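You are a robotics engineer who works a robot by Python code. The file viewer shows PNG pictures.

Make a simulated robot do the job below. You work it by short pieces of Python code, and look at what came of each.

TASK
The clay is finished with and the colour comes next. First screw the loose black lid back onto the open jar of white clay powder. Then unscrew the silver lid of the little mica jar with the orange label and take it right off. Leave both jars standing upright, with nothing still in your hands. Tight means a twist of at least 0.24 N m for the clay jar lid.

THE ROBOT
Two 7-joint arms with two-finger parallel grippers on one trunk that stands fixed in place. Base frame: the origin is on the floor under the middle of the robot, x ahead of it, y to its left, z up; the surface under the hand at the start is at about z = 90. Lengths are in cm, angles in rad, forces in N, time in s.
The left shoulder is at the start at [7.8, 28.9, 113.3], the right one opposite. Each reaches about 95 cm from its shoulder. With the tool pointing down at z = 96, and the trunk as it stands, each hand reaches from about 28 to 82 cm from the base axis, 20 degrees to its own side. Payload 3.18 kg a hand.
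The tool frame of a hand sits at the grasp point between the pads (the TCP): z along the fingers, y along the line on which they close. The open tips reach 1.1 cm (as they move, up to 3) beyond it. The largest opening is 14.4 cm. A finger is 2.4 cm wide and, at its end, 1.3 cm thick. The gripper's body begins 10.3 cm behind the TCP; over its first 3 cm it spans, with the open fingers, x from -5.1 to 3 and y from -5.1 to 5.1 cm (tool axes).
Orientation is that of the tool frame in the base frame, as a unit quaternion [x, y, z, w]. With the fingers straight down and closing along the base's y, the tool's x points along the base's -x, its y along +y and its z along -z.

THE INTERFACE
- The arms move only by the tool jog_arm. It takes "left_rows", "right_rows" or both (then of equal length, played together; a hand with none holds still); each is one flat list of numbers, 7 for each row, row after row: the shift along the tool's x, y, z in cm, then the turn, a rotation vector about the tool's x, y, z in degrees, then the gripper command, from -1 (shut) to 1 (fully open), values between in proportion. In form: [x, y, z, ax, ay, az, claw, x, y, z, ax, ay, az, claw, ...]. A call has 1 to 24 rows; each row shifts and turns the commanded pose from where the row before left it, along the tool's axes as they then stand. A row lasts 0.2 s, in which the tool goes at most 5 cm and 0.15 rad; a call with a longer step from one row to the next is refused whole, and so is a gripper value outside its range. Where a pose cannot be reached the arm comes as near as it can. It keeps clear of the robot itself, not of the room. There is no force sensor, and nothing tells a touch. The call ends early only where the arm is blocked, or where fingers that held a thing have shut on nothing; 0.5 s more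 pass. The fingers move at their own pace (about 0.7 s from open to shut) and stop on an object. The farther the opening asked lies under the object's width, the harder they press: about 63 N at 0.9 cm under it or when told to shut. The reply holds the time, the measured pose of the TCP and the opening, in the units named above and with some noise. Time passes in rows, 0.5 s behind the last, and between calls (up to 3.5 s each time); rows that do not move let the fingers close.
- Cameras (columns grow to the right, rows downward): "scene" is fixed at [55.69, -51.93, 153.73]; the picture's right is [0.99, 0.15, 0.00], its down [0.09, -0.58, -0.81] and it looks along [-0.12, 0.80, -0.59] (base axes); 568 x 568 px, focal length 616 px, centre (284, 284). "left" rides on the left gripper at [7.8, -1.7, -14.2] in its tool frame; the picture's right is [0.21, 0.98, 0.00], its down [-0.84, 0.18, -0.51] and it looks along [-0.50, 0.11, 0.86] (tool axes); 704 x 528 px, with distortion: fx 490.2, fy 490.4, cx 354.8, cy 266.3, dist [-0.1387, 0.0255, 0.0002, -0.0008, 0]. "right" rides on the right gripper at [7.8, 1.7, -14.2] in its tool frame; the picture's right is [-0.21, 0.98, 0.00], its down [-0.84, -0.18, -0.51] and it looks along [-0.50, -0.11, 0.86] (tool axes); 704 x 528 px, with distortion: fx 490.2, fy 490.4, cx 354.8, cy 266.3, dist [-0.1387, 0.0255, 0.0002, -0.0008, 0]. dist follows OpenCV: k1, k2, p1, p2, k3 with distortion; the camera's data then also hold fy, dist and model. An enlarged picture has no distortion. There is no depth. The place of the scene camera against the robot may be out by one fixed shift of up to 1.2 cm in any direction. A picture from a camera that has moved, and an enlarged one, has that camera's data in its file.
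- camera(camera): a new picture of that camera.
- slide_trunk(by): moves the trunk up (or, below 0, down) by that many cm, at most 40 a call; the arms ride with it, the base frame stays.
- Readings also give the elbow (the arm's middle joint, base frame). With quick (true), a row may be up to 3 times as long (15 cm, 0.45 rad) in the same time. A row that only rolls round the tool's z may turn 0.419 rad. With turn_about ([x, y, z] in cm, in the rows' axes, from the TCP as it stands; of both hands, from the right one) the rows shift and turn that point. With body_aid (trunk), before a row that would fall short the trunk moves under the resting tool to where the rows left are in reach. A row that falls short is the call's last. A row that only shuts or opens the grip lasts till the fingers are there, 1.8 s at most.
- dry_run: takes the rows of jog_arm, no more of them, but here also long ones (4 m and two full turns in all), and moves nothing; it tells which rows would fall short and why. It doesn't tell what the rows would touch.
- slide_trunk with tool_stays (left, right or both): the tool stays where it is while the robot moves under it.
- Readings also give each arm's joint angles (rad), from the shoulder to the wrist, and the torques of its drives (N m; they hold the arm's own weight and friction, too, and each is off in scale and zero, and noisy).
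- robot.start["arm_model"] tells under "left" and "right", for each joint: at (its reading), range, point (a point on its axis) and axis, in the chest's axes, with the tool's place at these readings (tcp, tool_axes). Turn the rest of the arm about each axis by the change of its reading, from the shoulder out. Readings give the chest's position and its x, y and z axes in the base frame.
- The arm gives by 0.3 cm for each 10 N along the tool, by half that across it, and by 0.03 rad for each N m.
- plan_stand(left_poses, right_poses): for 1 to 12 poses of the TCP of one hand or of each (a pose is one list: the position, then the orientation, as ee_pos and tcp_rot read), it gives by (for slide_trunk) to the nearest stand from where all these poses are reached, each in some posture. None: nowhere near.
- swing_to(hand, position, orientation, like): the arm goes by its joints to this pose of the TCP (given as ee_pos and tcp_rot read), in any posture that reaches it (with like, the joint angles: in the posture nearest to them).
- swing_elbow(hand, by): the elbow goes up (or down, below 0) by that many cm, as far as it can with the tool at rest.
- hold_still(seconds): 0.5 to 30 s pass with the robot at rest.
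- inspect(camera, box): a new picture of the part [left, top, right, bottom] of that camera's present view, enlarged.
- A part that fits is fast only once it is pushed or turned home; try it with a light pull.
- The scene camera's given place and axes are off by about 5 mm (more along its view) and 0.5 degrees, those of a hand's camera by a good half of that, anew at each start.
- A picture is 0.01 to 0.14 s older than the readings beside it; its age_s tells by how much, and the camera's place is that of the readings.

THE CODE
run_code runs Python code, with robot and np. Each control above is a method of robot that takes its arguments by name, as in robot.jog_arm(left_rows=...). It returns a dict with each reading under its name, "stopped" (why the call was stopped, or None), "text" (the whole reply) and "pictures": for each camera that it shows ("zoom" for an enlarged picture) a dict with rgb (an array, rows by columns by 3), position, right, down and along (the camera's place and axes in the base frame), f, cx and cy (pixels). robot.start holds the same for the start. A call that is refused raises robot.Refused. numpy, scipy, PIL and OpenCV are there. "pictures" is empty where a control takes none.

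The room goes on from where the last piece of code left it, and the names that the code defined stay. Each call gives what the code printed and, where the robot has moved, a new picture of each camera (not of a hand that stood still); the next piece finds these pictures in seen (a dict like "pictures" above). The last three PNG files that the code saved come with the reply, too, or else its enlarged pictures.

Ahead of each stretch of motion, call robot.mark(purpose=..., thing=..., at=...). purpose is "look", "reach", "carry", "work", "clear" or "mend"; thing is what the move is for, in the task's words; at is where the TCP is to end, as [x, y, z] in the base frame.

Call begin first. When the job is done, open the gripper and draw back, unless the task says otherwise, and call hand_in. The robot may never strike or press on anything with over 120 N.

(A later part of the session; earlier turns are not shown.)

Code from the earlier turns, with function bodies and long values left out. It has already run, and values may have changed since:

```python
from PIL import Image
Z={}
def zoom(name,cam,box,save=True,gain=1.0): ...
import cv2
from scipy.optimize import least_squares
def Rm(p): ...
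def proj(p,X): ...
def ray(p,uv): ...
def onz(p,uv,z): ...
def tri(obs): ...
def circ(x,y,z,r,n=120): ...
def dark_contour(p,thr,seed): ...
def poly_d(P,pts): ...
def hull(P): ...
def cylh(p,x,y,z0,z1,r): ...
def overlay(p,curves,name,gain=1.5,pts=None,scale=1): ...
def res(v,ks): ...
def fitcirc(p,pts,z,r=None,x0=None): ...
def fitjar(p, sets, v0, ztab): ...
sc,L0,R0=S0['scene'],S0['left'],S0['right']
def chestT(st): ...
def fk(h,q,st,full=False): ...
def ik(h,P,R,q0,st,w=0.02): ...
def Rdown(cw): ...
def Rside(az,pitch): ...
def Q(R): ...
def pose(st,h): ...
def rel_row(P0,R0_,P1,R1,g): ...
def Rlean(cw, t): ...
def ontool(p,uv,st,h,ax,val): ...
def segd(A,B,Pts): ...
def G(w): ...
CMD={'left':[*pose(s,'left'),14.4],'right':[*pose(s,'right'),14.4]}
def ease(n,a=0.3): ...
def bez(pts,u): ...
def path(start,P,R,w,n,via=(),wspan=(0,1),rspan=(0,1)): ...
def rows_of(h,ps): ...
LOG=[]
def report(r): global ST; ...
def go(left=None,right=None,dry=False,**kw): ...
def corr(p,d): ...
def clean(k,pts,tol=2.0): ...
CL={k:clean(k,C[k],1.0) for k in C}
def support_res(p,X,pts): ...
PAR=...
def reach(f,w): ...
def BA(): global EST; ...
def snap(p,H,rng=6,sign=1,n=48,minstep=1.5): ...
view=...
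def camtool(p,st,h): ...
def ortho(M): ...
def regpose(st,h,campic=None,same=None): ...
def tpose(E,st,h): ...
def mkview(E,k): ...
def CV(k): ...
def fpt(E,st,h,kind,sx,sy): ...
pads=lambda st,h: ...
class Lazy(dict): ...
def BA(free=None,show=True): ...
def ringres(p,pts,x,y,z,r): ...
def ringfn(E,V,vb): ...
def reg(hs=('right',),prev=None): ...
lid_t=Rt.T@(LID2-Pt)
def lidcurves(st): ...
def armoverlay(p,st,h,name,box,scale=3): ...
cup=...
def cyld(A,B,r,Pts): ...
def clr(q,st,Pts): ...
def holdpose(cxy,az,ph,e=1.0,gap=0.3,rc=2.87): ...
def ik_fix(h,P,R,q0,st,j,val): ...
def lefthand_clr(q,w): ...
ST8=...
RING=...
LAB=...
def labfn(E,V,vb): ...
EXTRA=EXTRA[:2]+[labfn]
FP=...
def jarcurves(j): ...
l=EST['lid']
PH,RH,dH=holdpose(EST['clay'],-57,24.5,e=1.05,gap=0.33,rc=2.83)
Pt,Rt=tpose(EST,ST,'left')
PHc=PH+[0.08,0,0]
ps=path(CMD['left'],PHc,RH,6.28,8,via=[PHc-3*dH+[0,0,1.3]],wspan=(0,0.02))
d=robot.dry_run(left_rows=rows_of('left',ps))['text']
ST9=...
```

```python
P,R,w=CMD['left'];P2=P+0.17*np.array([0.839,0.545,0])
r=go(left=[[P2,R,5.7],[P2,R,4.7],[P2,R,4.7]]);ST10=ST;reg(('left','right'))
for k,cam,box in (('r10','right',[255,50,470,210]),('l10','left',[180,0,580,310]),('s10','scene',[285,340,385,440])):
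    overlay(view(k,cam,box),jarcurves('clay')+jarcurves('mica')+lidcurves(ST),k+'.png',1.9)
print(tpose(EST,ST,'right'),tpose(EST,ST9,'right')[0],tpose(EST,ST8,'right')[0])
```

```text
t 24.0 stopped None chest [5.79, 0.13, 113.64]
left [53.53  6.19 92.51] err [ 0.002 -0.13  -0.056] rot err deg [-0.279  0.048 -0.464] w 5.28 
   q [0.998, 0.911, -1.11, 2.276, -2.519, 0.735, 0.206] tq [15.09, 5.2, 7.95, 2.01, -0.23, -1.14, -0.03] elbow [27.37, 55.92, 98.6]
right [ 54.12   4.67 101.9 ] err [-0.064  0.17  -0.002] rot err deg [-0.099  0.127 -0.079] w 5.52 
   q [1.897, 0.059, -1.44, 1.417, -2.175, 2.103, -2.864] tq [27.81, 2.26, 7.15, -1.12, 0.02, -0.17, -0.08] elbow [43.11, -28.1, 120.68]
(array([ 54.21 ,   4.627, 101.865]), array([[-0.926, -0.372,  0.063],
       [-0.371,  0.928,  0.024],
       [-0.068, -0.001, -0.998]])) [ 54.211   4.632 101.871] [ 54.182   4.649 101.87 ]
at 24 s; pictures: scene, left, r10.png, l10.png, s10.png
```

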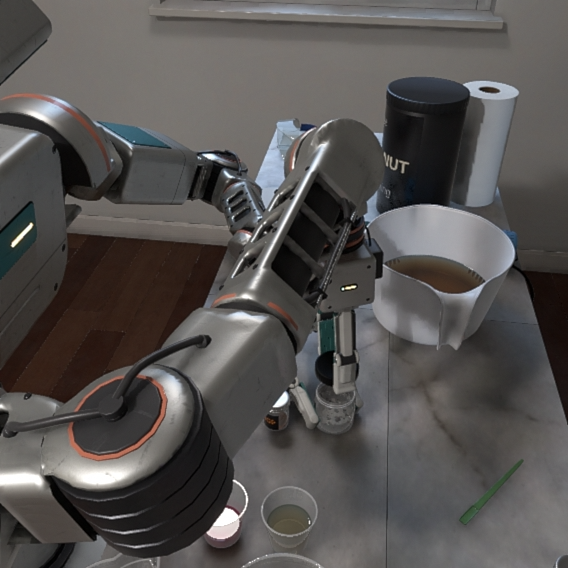

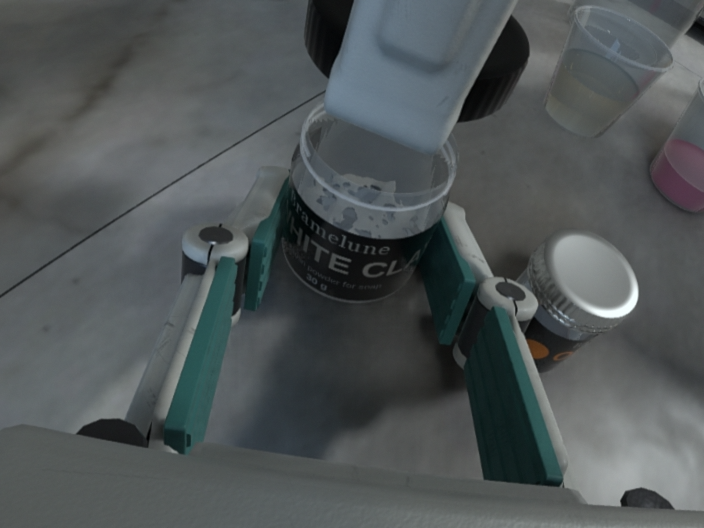

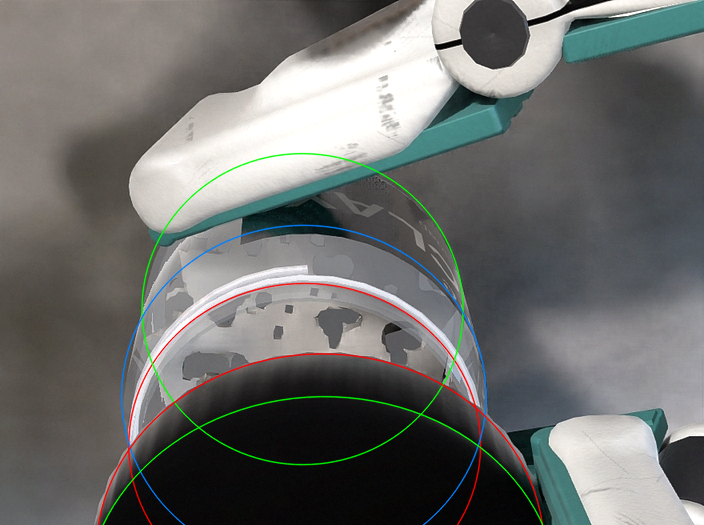

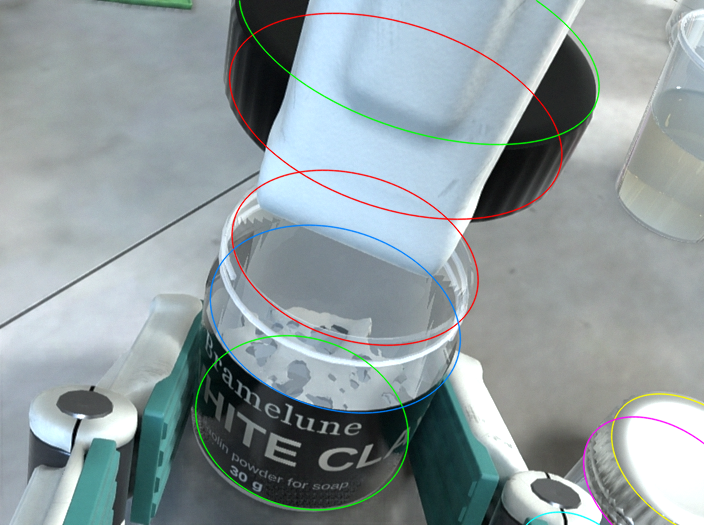

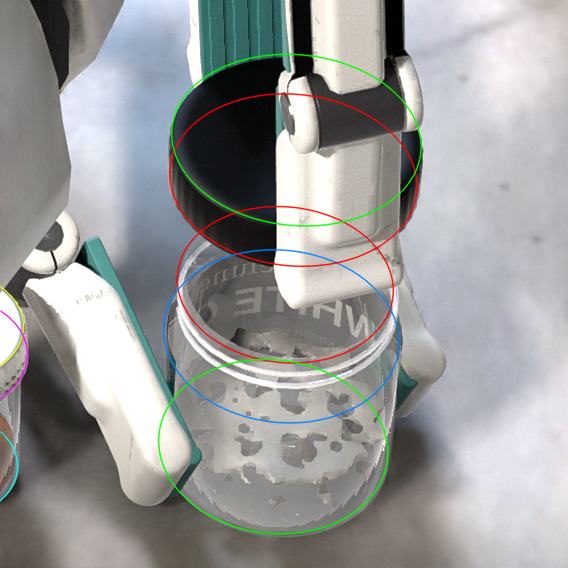

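```python
def fit_shift(v,curves_fn,x0,rng=10,minstep=3,mask=None,sign=0):
    p=CV(v);x=np.array(x0,float)
    for it in range(3):
        cs=curves_fn(x);pts=[snap(p,hull(proj(p,c)),rng=rng if it==0 else 4,sign=sg,n=90,minstep=minstep) for c,sg in cs]
        if mask: pts=[np.array([q for q in P if m(q)]).reshape(-1,2) for P,m in zip(pts,mask)]
        o=least_squares(lambda y:np.concatenate([support_res(p,c,P) for (c,_),P in zip(curves_fn(y),pts) if len(P)]),x,loss='cauchy');x=o.x
    return x,np.median(np.abs(o.fun)),np.vstack([P for P in pts if len(P)])
b=EST['lab'];c=EST['clay']
jl,e,pl=fit_shift('l10',lambda x:[(circ(x[0],x[1],b[1],b[2]),-1),(circ(x[0],x[1],b[0],b[2]),1)],[54.52,4.58],minstep=1.5,mask=[lambda q:q[1]>330+0.2*(q[0]-210) and q[0]<430,lambda q:q[1]>440+0.2*(q[0]-210)]);print('jar left',jl,e,len(pl))
Pt,Rt=tpose(EST,ST,'right');lc=Pt+Rt@lid_t;print('lid model',lc)
ll,e,pl2=fit_shift('l10',lambda x:[(np.vstack([circ(x[0],x[1],lc[2],l[4]),circ(x[0],x[1],lc[2]+l[3],l[4])]),1)],lc[:2],minstep=4,mask=[lambda q:q[1]>3 and (q[0]<258 or 490<q[0])]);print('lid left',ll,e,len(pl2))
ls_,e,ps2=fit_shift('s10',lambda x:[(np.vstack([circ(x[0],x[1],lc[2],l[4]),circ(x[0],x[1],lc[2]+l[3],l[4])]),1)],lc[:2],minstep=4,mask=[lambda q:q[0]<272 or (q[0]>405 and q[1]>130)]);print('lid scene',ls_,e,len(ps2))
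view('r10l','right',[200,100,510,375])
lr,e,_=fit_shift('r10l',lambda x:[(np.vstack([circ(x[0],x[1],lc[2],l[4]),circ(x[0],x[1],lc[2]+l[3],l[4])]),1)],lc[:2],minstep=4);print('lid right',lr,e)
# thread end seen by the right camera before and after the grip
print('thread end',onz(CV('r8c'),(352,201),95.0),onz(CV('r10'),(308,269),95.0))
JC=np.array([54.54,4.56])
for k,pp in (('l10',np.vstack([pl,pl2])),('s10',ps2),('r10',None)): overlay(CV(k),[circ(*JC,c[2],c[3]),circ(*JC,b[0],b[2]),circ(*JC,b[1],b[2])],k+'.png',1.9,pp)
```

```text
jar left [54.508  4.566] 0.009887613249247806 66
lid model [54.408  4.704 98.853]
lid left [54.398  4.852] 0.8401784638115828 34
lid scene [54.428  4.606] 0.2720849741257041 51
lid right [54.396  4.706] 0.2437440740551864
thread end [51.97   4.157 95.   ] [52.076  4.215 95.   ]
at 24 s; pictures: l10.png, s10.png, r10.png
```

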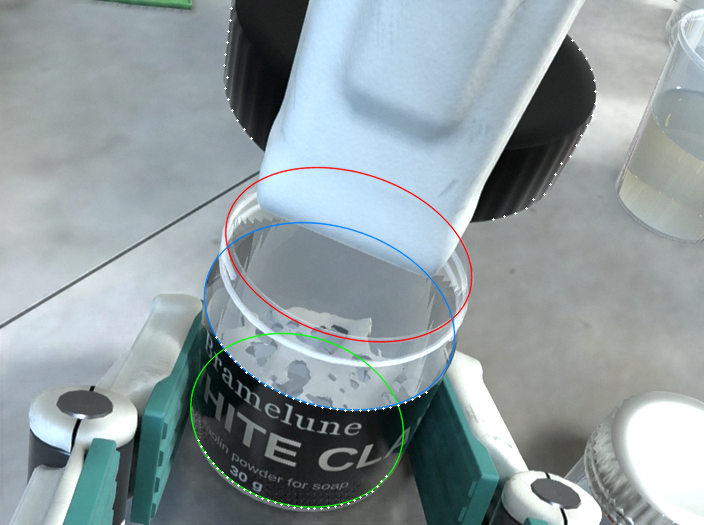

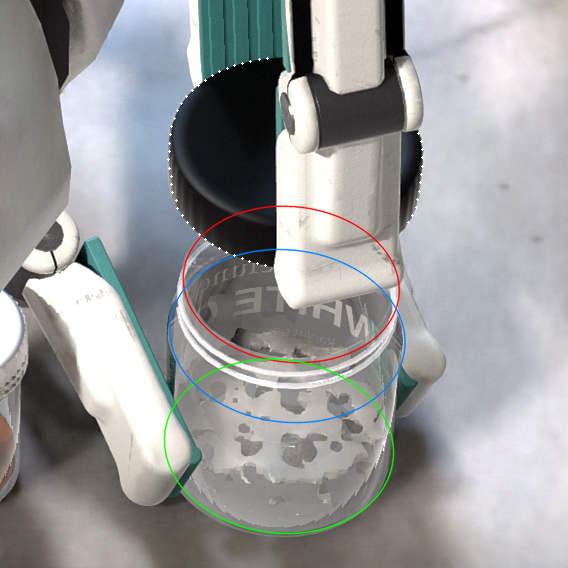

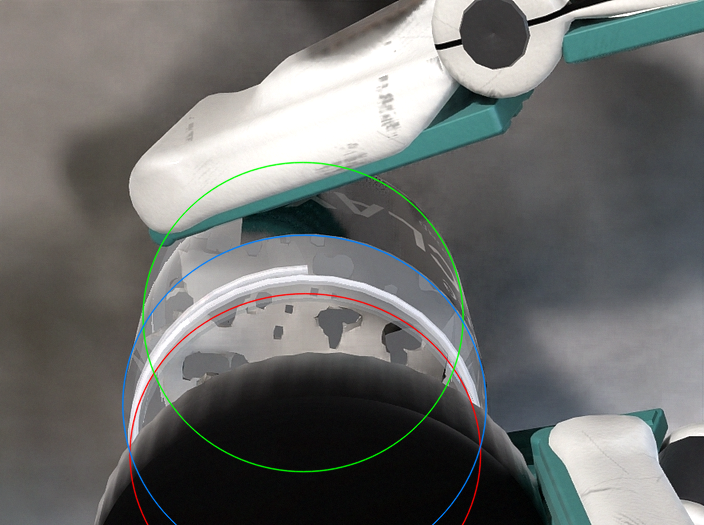

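```python
JC=np.array([54.52,4.58]);JCc=np.array([54.52,4.52])
def lidpose(cw,z,xy=None,t=4):
    R=Rlean(cw,t);xy=JCc if xy is None else xy;return np.array([xy[0],xy[1],z])-R@lid_t,R
P,R=lidpose(-22,96.0)
robot.mark(purpose='carry',thing='black lid',at=[float(x) for x in lidpose(-22,95.0)[0]])
r=go(right=path(CMD['right'],P,R,4.85,5));ST11=ST;reg(('left','right'))
Pt,Rt=tpose(EST,ST,'right');print('lid',Pt+Rt@lid_t)
def jc(): return [circ(*JC,c[2],c[3]),circ(*JC,b[0],b[2]),circ(*JC,b[1],b[2])]
for k,cam,box in (('r11','right',[230,80,480,270]),('l11','left',[180,0,580,310]),('s11','scene',[285,345,385,445])):
    overlay(view(k,cam,box),jc()+lidcurves(ST),k+'.png',1.9)
```

```text
t 25.6 stopped None chest [5.79, 0.13, 113.64]
left [53.53  6.2  92.51] err [ 0.002 -0.12  -0.056] rot err deg [-0.135  0.04  -0.224] w 5.28 
   q [0.998, 0.911, -1.11, 2.276, -2.519, 0.735, 0.206] tq [14.89, 4.4, 8.21, 2.8, -0.3, -1.14, 0.02] elbow [27.37, 55.92, 98.6]
right [54.17  4.6  98.96] err [-0.147  0.162 -0.052] rot err deg [-0.07   0.02  -0.326] w 5.52 
   q [1.85, 0.07, -1.459, 1.45, -2.19, 2.059, -2.824] tq [27.64, 2.06, 7.28, -1.13, 0.12, -0.2, -0.09] elbow [44.18, -28.26, 119.19]
lid [54.411  4.625 95.902]
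at 26 s; pictures: scene, right, r11.png, l11.png, s11.png
```

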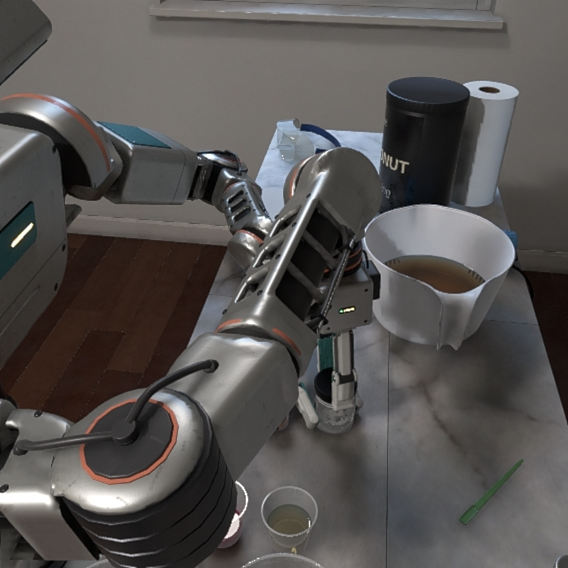

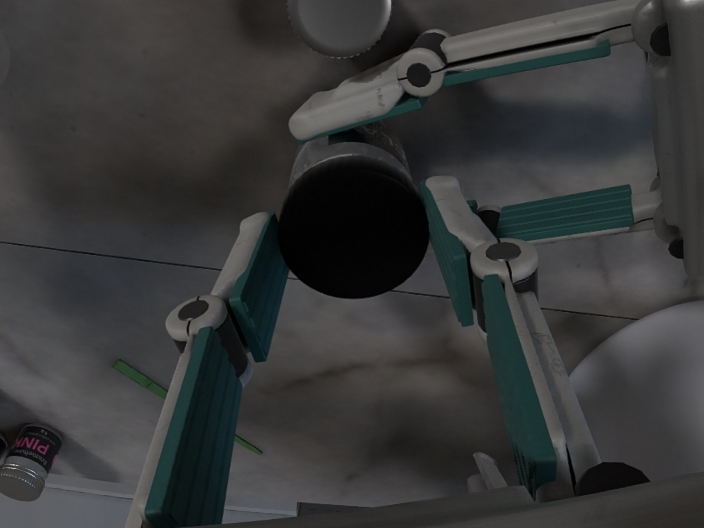

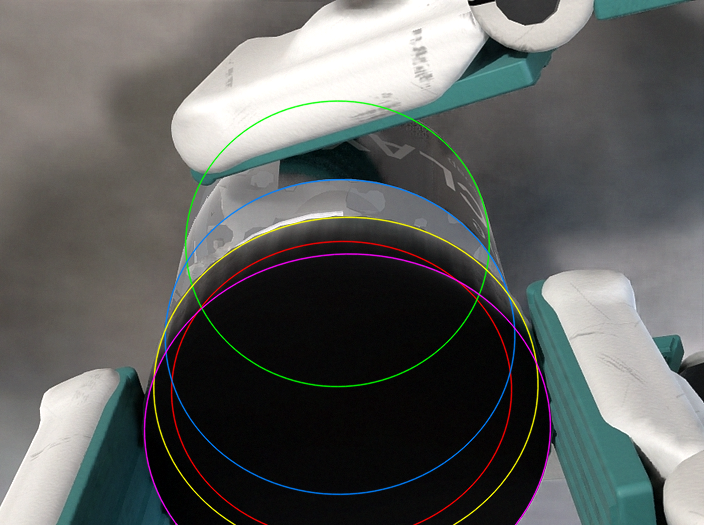

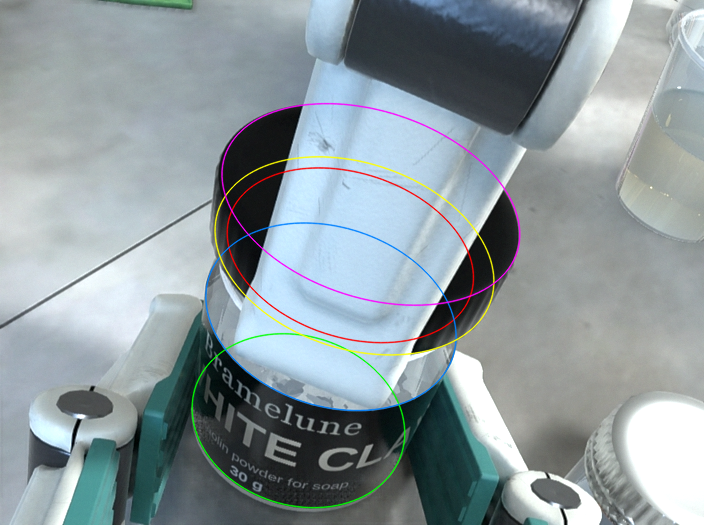

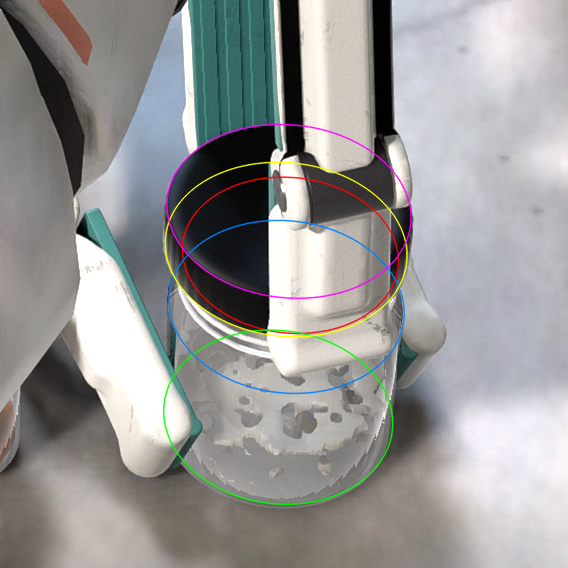

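```python
xy=JCc+[0.09,-0.06]
ps=[[*lidpose(-22,z,xy),4.85] for z in (95.9,95.55,95.2,95.0)]
r=go(right=ps);ST12=ST;reg(('left','right'))
Pt,Rt=tpose(EST,ST,'right');print('lid',Pt+Rt@lid_t)
for k,cam,box in (('r12','right',[230,80,480,270]),('l12','left',[180,30,580,340]),('s12','scene',[285,350,385,450])):
    overlay(view(k,cam,box),jc()[1:]+lidcurves(ST),k+'.png',1.9)
# whole turn, dry
ps=[[*lidpose(cw,94.85),4.85] for cw in np.arange(-22+15,330,15)]
print(len(ps),robot.dry_run(right_rows=rows_of('right',ps))['text'])
```

```text
t 26.6 stopped None chest [5.8, 0.13, 113.63]
left [53.56  6.19 92.51] err [ 0.032 -0.13  -0.056] rot err deg [-0.295 -0.053 -0.295] w 5.28 
   q [1.0, 0.911, -1.11, 2.276, -2.519, 0.737, 0.206] tq [15.02, 4.66, 8.15, 2.95, -0.13, -1.29, 0.0] elbow [27.29, 55.78, 98.55]
right [54.27  4.48 98.2 ] err [-0.137  0.102  0.188] rot err deg [-0.001  0.267 -0.321] w 5.52 
   q [1.836, 0.073, -1.464, 1.454, -2.194, 2.046, -2.819] tq [27.34, 2.3, 7.54, -1.02, -0.23, -0.45, -0.15] elbow [43.63, -28.07, 118.41]
lid [54.509  4.583 95.044]
23 every row is in reach
at 27 s; pictures: scene, right, r12.png, l12.png, s12.png
```

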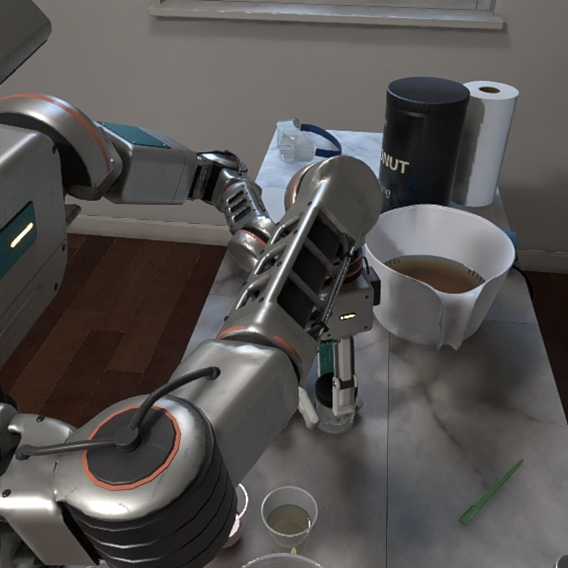

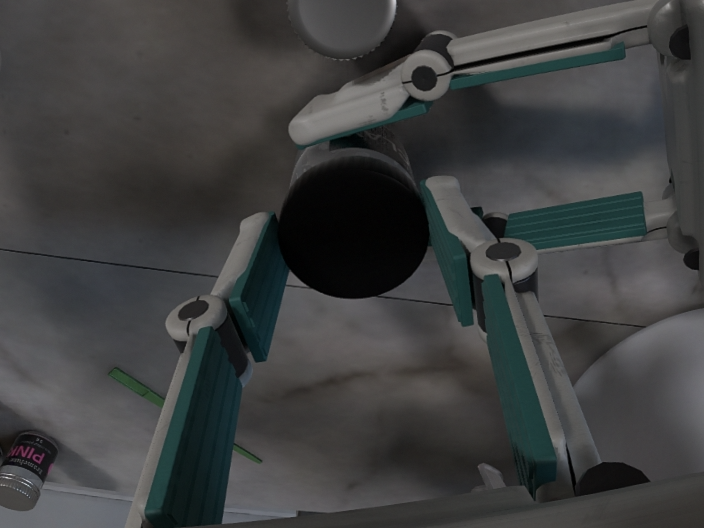

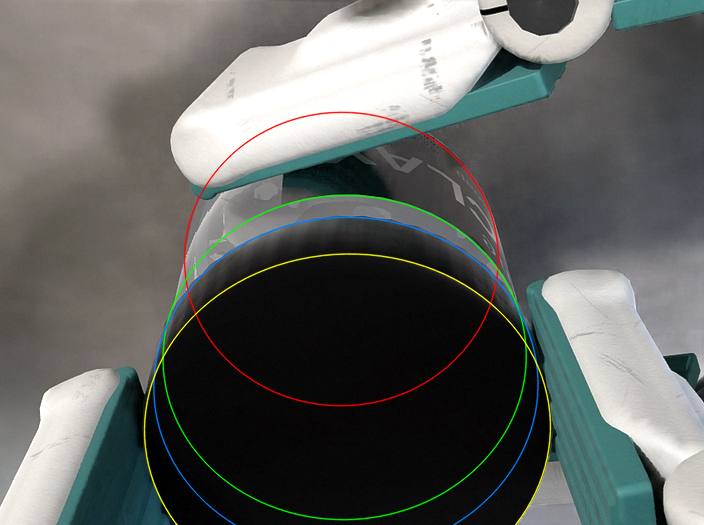

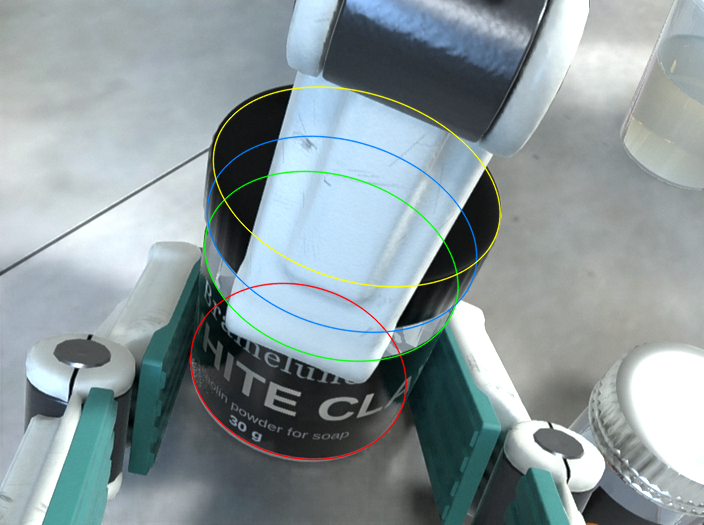

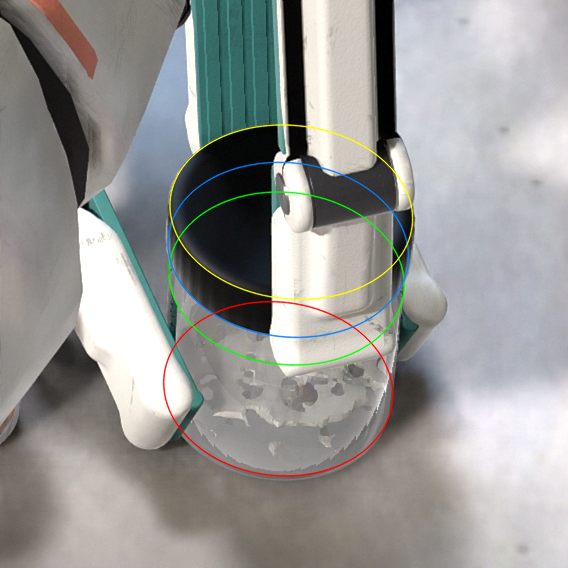

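```python
for st in (ST10,ST11,ST12): print(fk('right',st['right_joint angles'],st)[0],st['right_ee_pos'],tpose(EST,st,'right')[0])
def cwof(R):
    v=R[:,1];return np.degrees(np.arctan2(v[0],v[1]))
xy=JCc+[0.05,-0.02]
cws=[-20,-14,-6,2,10,18,26,34,42,50,58,66];zs=[94.88,94.82]+list(np.linspace(94.81,94.74,10))
ps=[[*lidpose(cw,z,xy),4.85] for cw,z in zip(cws,zs)]
robot.mark(purpose='work',thing='black lid',at=[float(x) for x in ps[-1][0]])
r=go(right=ps);ST13=ST;reg(('left','right'))
Pt,Rt=tpose(EST,ST,'right');print('lid',Pt+Rt@lid_t,'cw',cwof(Rt),fk('right',ST['right_joint angles'],ST)[0])
for k,cam,box in (('r13','right',[200,80,510,335]),('l13','left',[180,30,580,340]),('s13','scene',[285,350,385,450])):
    overlay(view(k,cam,box),jc()[1:]+lidcurves(ST),k+'.png',1.9)
```

```text
[ 54.221   4.769 101.901] [54.12, 4.67, 101.9] [ 54.21    4.627 101.865]
[54.203  4.654 99.033] [54.17, 4.6, 98.96] [54.212  4.544 98.914]
[54.316  4.61  98.209] [54.27, 4.48, 98.2] [54.317  4.505 98.057]
t 29.9 stopped None chest [5.79, -0.07, 113.51]
left [53.53  6.18 92.49] err [ 0.002 -0.14  -0.076] rot err deg [-0.156 -0.129 -0.325] w 5.28 
   q [1.016, 0.916, -1.127, 2.278, -2.524, 0.726, 0.22] tq [15.4, 4.25, 8.23, 2.99, 0.02, -1.39, 0.04] elbow [27.47, 56.05, 98.49]
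right [54.43  4.74 98.01] err [-0.051  0.04   0.258] rot err deg [0.015 0.031 0.177] w 5.52 
   q [1.778, -0.014, -1.386, 1.346, -2.423, 2.299, -1.475] tq [24.21, 1.86, 5.53, 0.03, 0.07, -0.1, 0.04] elbow [44.28, -24.96, 116.45]
lid [54.48   4.529 94.936] cw 65.83496473706468 [54.363  4.71  98.037]
at 30 s; pictures: scene, right, r13.png, l13.png, s13.png
```

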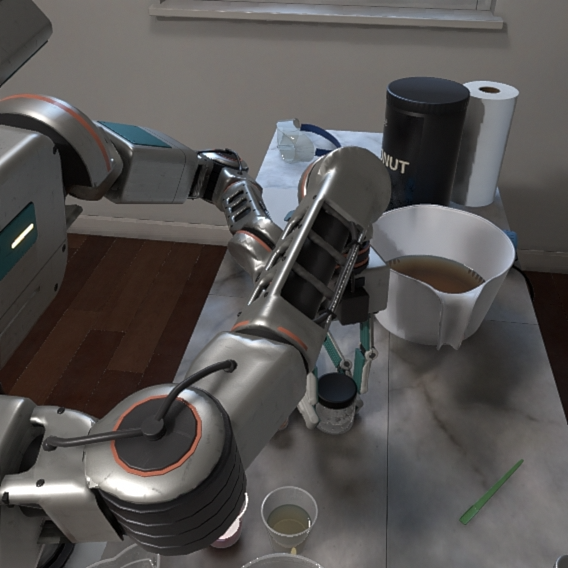

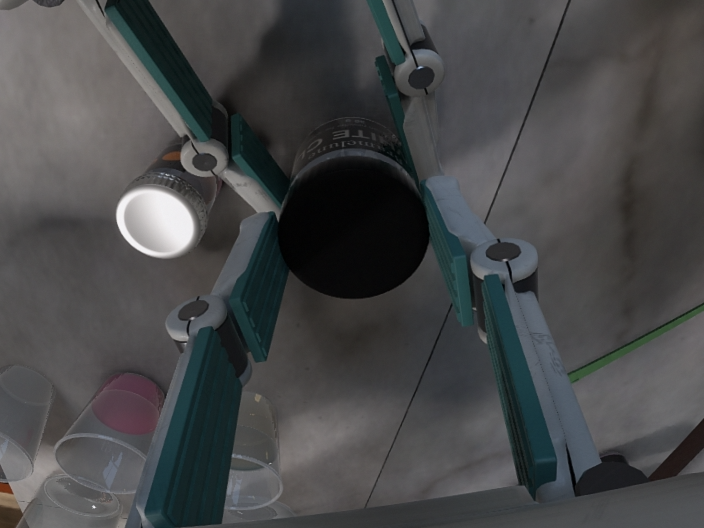

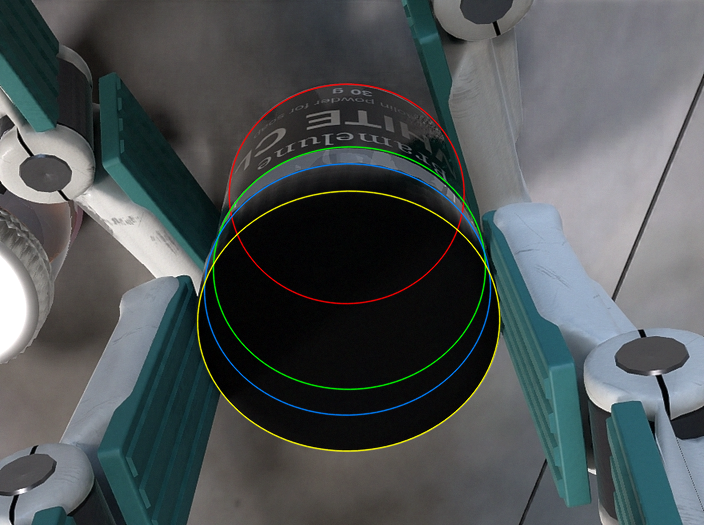

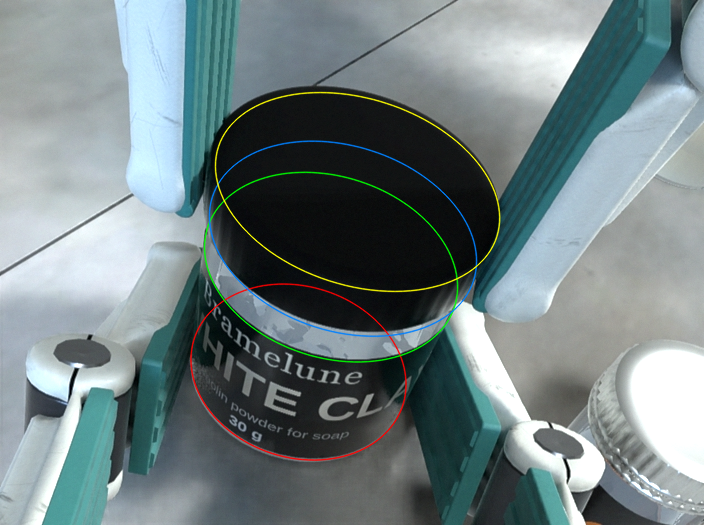

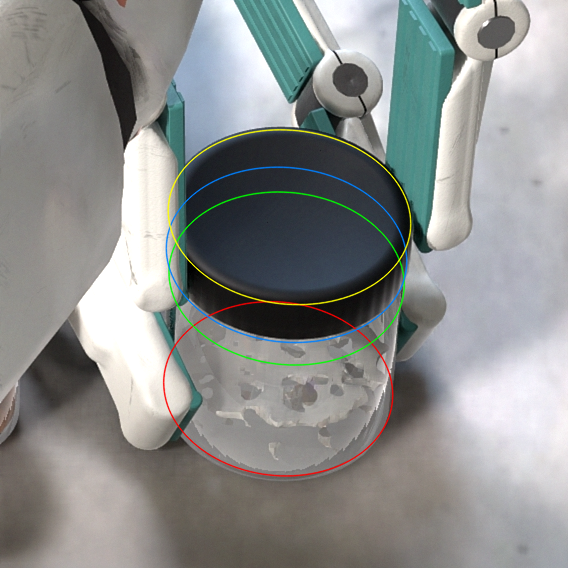

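```python
def turn(cw0,cw1,z0,z1,w,xy,step=8.4):
    n=int(np.ceil(abs(cw1-cw0)/step))+1;v=np.ones(n);v[0]=v[-1]=0.5;u=np.cumsum(v)/v.sum()
    return [[*lidpose(cw0+(cw1-cw0)*a,z0+(z1-z0)*a,xy),w] for a in u]
def lidz(v):
    # height of the lid's lower edge, from the left camera
    return fit_shift(v,lambda x:[(circ(*JC,x[0],l[4]),1)],[94.85],minstep=2,mask=[lambda q:q[1]>290 and 270<q[0]<430])
def after(tag):
    reg(('left','right'));Pt,Rt=tpose(EST,ST,'right');print('lid',Pt+Rt@lid_t,'cw',cwof(Rt),'fk',fk('right',ST['right_joint angles'],ST)[0])
    for k,cam,box in (('l'+tag,'left',[180,30,580,340]),('s'+tag,'scene',[285,350,385,450])):
        overlay(view(k,cam,box),jc()[1:],k+'.png',2.1)
xy=JCc+[0.06,0.0]
ps=turn(66,218,94.76,94.66,5.15,xy)
robot.mark(purpose='work',thing='black lid',at=[float(x) for x in ps[-1][0]])
r=go(right=ps);ST14=ST;after('14')
print(lidz('l13')[:2],lidz('l14')[:2])
```

```text
t 34.3 stopped None chest [5.76, 0.06, 113.45]
left [53.52  6.21 92.49] err [-0.008 -0.11  -0.076] rot err deg [-0.295 -0.053 -0.295] w 5.28 
   q [1.012, 0.916, -1.127, 2.276, -2.52, 0.723, 0.22] tq [15.15, 3.76, 8.55, 3.94, -0.01, -1.78, 0.05] elbow [27.13, 56.16, 98.56]
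right [54.66  4.49 97.9 ] err [-0.092  0.105  0.228] rot err deg [-0.034  0.012  0.152] w 5.52 
   q [1.702, 0.03, -1.288, 1.335, -2.41, 2.292, 1.138] tq [24.69, 0.14, 5.55, 0.14, -0.2, -0.57, 0.02] elbow [43.92, -27.03, 114.18]
lid [54.487  4.595 94.861] cw -142.14760240677117 fk [54.683  4.517 97.875]
(array([95.063]), np.float64(0.008449635229681007)) (array([94.905]), np.float64(0.009627711740478162))
at 34 s; pictures: scene, right, l14.png, s14.png
```

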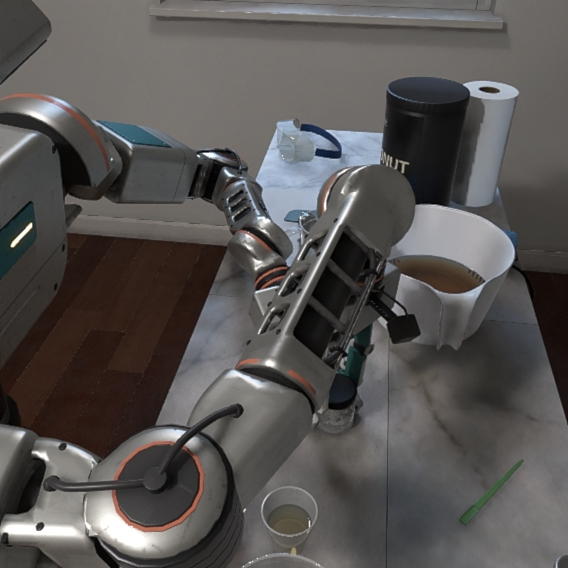

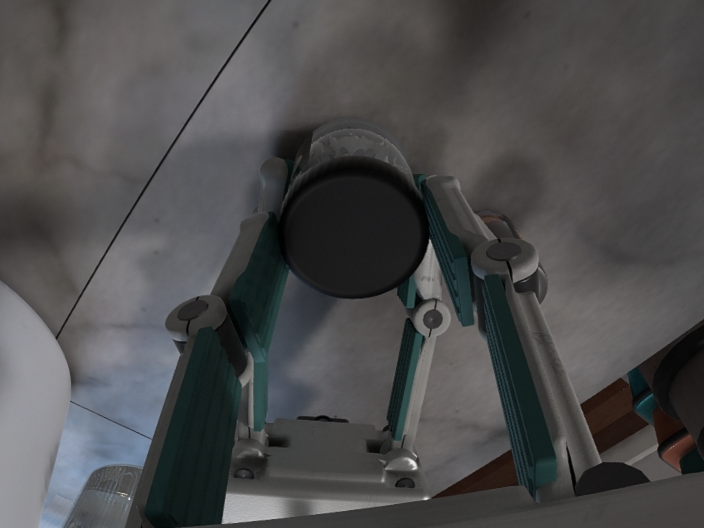

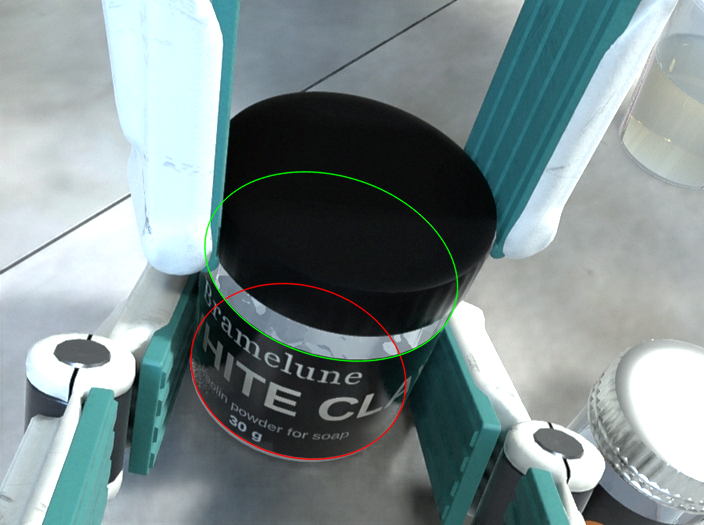

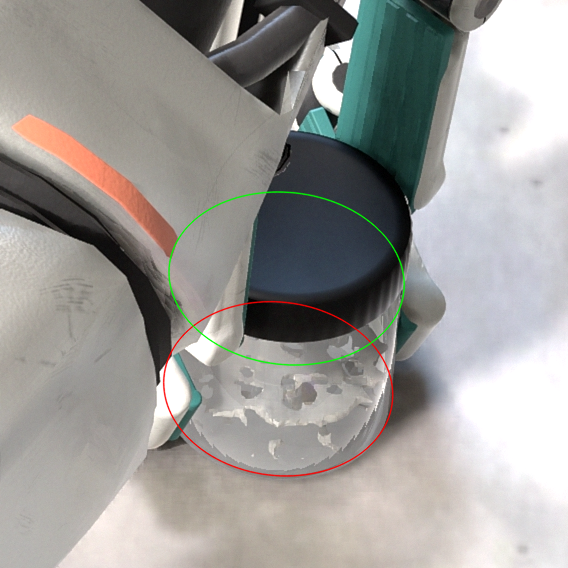

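```python
view('r14rib','right',[270,135,440,230])
cw=218;z=94.66
while cw<320:
    n=min(cw+34,322);z1=z-0.03
    ps=turn(cw,n,z,z1,5.15,xy,step=8.5)
    robot.mark(purpose='work',thing='black lid',at=[float(x) for x in ps[-1][0]])
    r=go(right=ps);cw,z=n,z1
    lag=(cw-cwof(pose(r,'right')[1])+180)%360-180;tq=r['right_joint torques'][6];print('cw',cw,'lag',lag,'tq7',tq)
    if r['stopped'] or tq>0.2 or lag>0.7: break
ST15=ST;after('15');print(lidz('l15')[:2])
view('r15rib','right',[270,135,440,230])
Image.fromarray(np.clip(np.vstack([Z['r14rib']['rgb'][100:430],Z['r15rib']['rgb'][100:430]]).astype(float)*4,0,255).astype('uint8')).save('rib.png')
```

```text
t 35.9 stopped None chest [5.77, 0.06, 113.43]
left [53.53  6.21 92.5 ] err [ 0.002 -0.11  -0.066] rot err deg [-0.165  0.056 -0.363] w 5.28 
   q [1.016, 0.916, -1.127, 2.276, -2.519, 0.726, 0.22] tq [15.36, 3.62, 8.58, 4.05, -0.21, -1.79, -0.02] elbow [27.13, 56.16, 98.56]
right [54.42  4.48 97.96] err [-0.228  0.168  0.318] rot err deg [-0.062  0.005  0.233] w 5.52 
   q [1.682, 0.051, -1.265, 1.391, -2.433, 2.274, 1.765] tq [25.29, 1.25, 5.35, 0.16, -0.55, -0.51, 0.0] elbow [44.18, -27.9, 113.39]
cw 252 lag 0.23259344730547582 tq7 0.0
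t 37.4 stopped None chest [5.79, 0.08, 113.43]
left [53.53  6.21 92.5 ] err [ 0.002 -0.11  -0.066] rot err deg [-0.181 -0.045 -0.195] w 5.28 
   q [1.016, 0.916, -1.127, 2.278, -2.522, 0.728, 0.22] tq [15.39, 3.59, 8.37, 3.63, -0.08, -1.68, 0.05] elbow [27.44, 55.96, 98.75]
right [54.46  4.38 97.93] err [-0.06   0.07   0.318] rot err deg [ 0.006 -0.019  0.221] w 5.52 
   q [1.676, 0.063, -1.262, 1.442, -2.463, 2.264, 2.393] tq [25.47, 0.8, 5.65, 0.77, -0.26, -0.25, -0.01] elbow [44.23, -27.98, 113.34]
cw 286 lag 0.22077605690083146 tq7 -0.01
t 39.0 stopped None chest [5.76, 0.06, 113.43]
left [53.54  6.2  92.5 ] err [ 0.012 -0.12  -0.066] rot err deg [-0.279  0.048 -0.464] w 5.28 
   q [1.016, 0.916, -1.129, 2.274, -2.515, 0.724, 0.216] tq [14.9, 3.02, 8.48, 4.15, -0.04, -1.37, 0.07] elbow [27.44, 55.96, 98.75]
right [54.35  4.37 97.88] err [-0.062 -0.009  0.298] rot err deg [-0.139  0.042  0.277] w 5.52 
   q [1.635, 0.038, -1.213, 1.459, -2.615, 2.367, 2.925] tq [23.92, 1.34, 4.87, 0.15, -0.67, -0.55, 0.16] elbow [44.16, -27.36, 111.87]
cw 320 lag 0.2771066909328965 tq7 0.16
lid [54.547  4.518 94.751] cw -40.25552942470032 fk [54.3    4.55  97.712]
(array([94.776]), np.float64(0.08202474547769611))
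at 39 s; pictures: scene, right, l15.png, s15.png, rib.png
```

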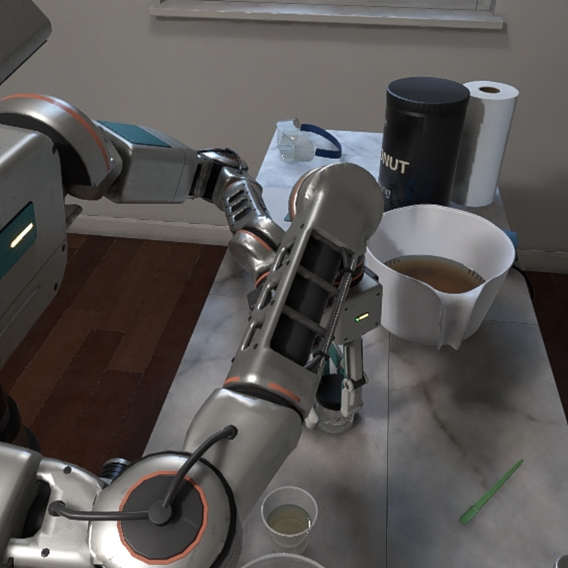

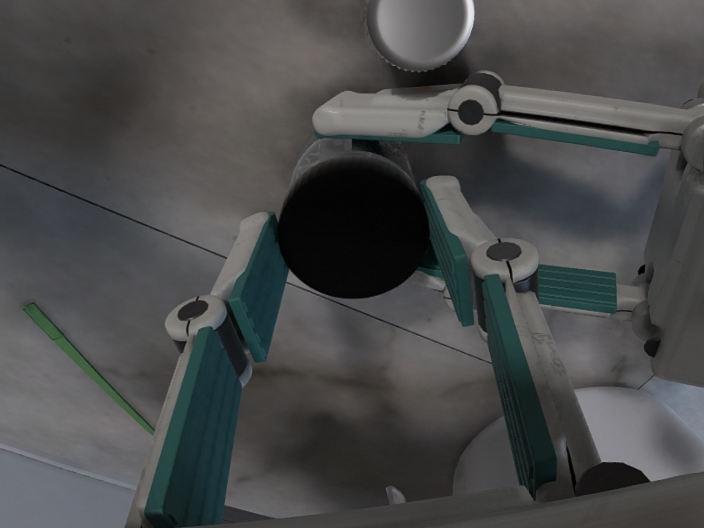

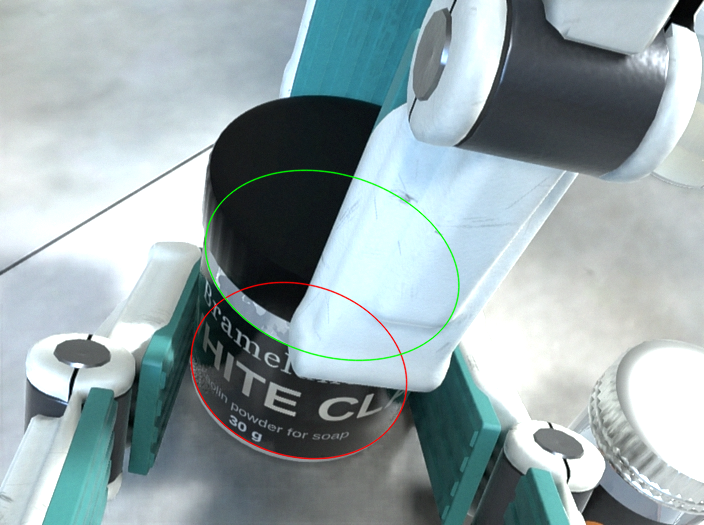

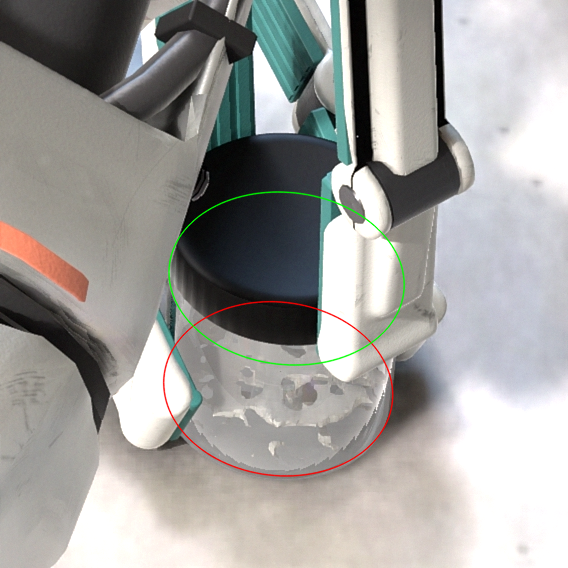

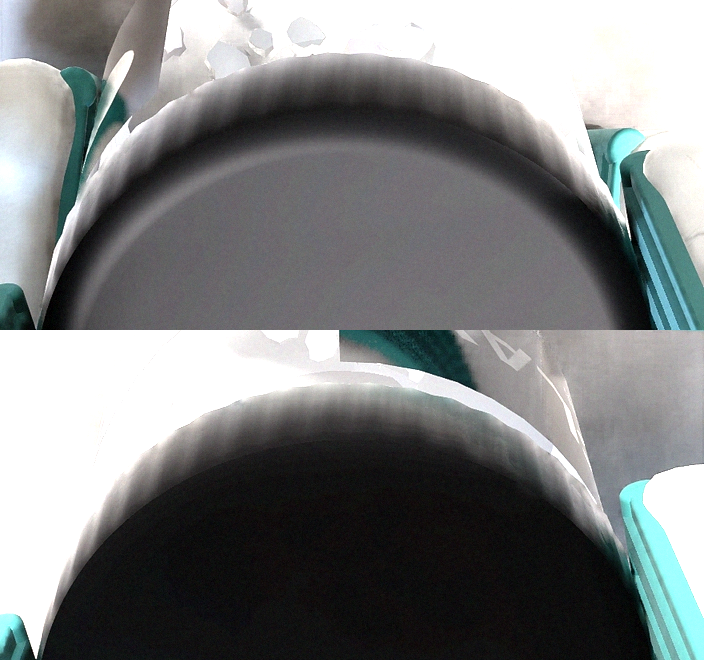

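```python
print([x for x in ST['text'].split('\n') if 'allow' in x])
print([ (r['time'],r['right_joint torques'][6]) for r in LOG])
ps=[[*lidpose(cw+5*i,z,xy),5.15] for i in range(1,10)]
print(robot.dry_run(right_rows=rows_of('right',ps))['text'])
```

```text
["right joints allow a turn about the tool's z of: [0.175, -6.283]"]
[(3.7, -0.03), (5.8, -0.06), (6.5, -0.06), (8.6, -0.09), (10.9, 0.01), (12.1, 0.0), (13.3, -0.11), (16.0, -0.05), (21.1, -0.11), (23.1, -0.08), (24.0, -0.08), (25.6, -0.09), (26.6, -0.15), (29.9, 0.04), (34.3, 0.02), (35.9, 0.0), (37.4, -0.01), (39.0, 0.16)]
right hand would fall short: row 4, 5, 6, 7, 8, 9 (row 4: joint 5, 7 at its end (1 is at the shoulder); short by 0.2 cm and 0.07 rad; another posture of the arm reaches the last pose; with body_aid the robot looks for a place from which the rows are in reach)
at 39 s; pictures: scene
```

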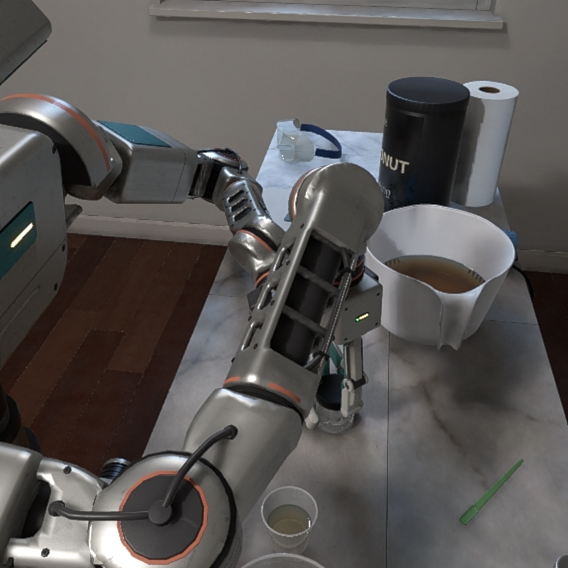

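```python
big=[(228,310),(240,272),(270,251),(300,249),(335,264),(357,295),(362,330),(320,371),(280,364),(245,343)]
small=[(156,100),(170,62),(210,45),(250,55),(280,85),(280,160),(240,182),(195,172),(165,138)]
for z in (103,104,105,106,107):
    o,e=fitcirc(CV('m_r'),big,z);pp=proj(CV('sc'),circ(o[0],o[1],z,o[2]));print(z,o,round(e,2),pp[pp[:,1].argmin()])
print('base',fitcirc(CV('m_r'),[(287,225),(305,203),(330,199),(360,213),(371,240)],90.2))
print('small',fitcirc(CV('m_r'),small,101.5))
P,R,pts,axs=fk('right',ST['right_joint angles'],ST,True);print(pts,axs[3])
a=axs[3];u=np.cross(a,[1,0,0]);u/=np.linalg.norm(u);v=np.cross(a,u);t=np.linspace(0,2*np.pi,60)[:,None]
ring=lambda d,r:pts[3]+d*a+r*(np.cos(t)*u+np.sin(t)*v)
overlay(corr(seen['scene'],EST['scene']),[ring(4,5),ring(-4,5),ring(0,5)],'a.png',1.5,scale=2)
p0=sc['rgb'][500:568,200:360];p1=seen['scene']['rgb'][500:568,200:360]
Image.fromarray(cv2.resize(np.vstack([p0,p1]),None,fx=5,fy=5,interpolation=cv2.INTER_CUBIC)).save('b.png')
for d in (5,10,14):
    q,e=ik_fix('right',*lidpose(cw+d,94.8,xy),ST['right_joint angles'],ST,6,2.97);print(d,q,fk('right',q,ST,True)[2][3])
```

```text
103 [ 52.556 -28.405   5.408] 0.46 [282.077 557.459]
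104 [ 51.944 -27.931   5.25 ] 0.44 [275.835 546.544]
105 [ 51.332 -27.458   5.091] 0.43 [269.53  535.519]
106 [ 50.719 -26.985   4.932] 0.42 [263.161 524.381]
107 [ 50.107 -26.512   4.773] 0.4 [256.727 513.129]
base (array([ 52.559, -28.23 ,   4.101]), np.float64(0.04497121249812697))
small (array([ 37.673, -28.235,   4.443]), np.float64(0.196085502207886))
[[  7.742 -21.5   113.163]
 [  7.742 -28.8   113.163]
 [ 18.629 -29.216 112.411]
 [ 44.215 -27.256 111.756]
 [ 49.127 -17.747 115.051]
 [ 53.014   3.41  122.756]
 [ 53.294   3.66  117.27 ]] [ 0.051 -0.35   0.935]
5 [ 1.613  0.029 -1.181  1.461 -2.694  2.428  2.97 ] [ 44.167 -26.973 111.039]
10 [ 1.573  0.008 -1.129  1.46  -2.829  2.53   2.97 ] [ 44.028 -26.281 109.752]
14 [ 1.569  0.    -1.119  1.449 -2.862  2.56   3.002] [ 43.995 -25.99  109.63 ]
at 39 s; pictures: a.png, b.png
```

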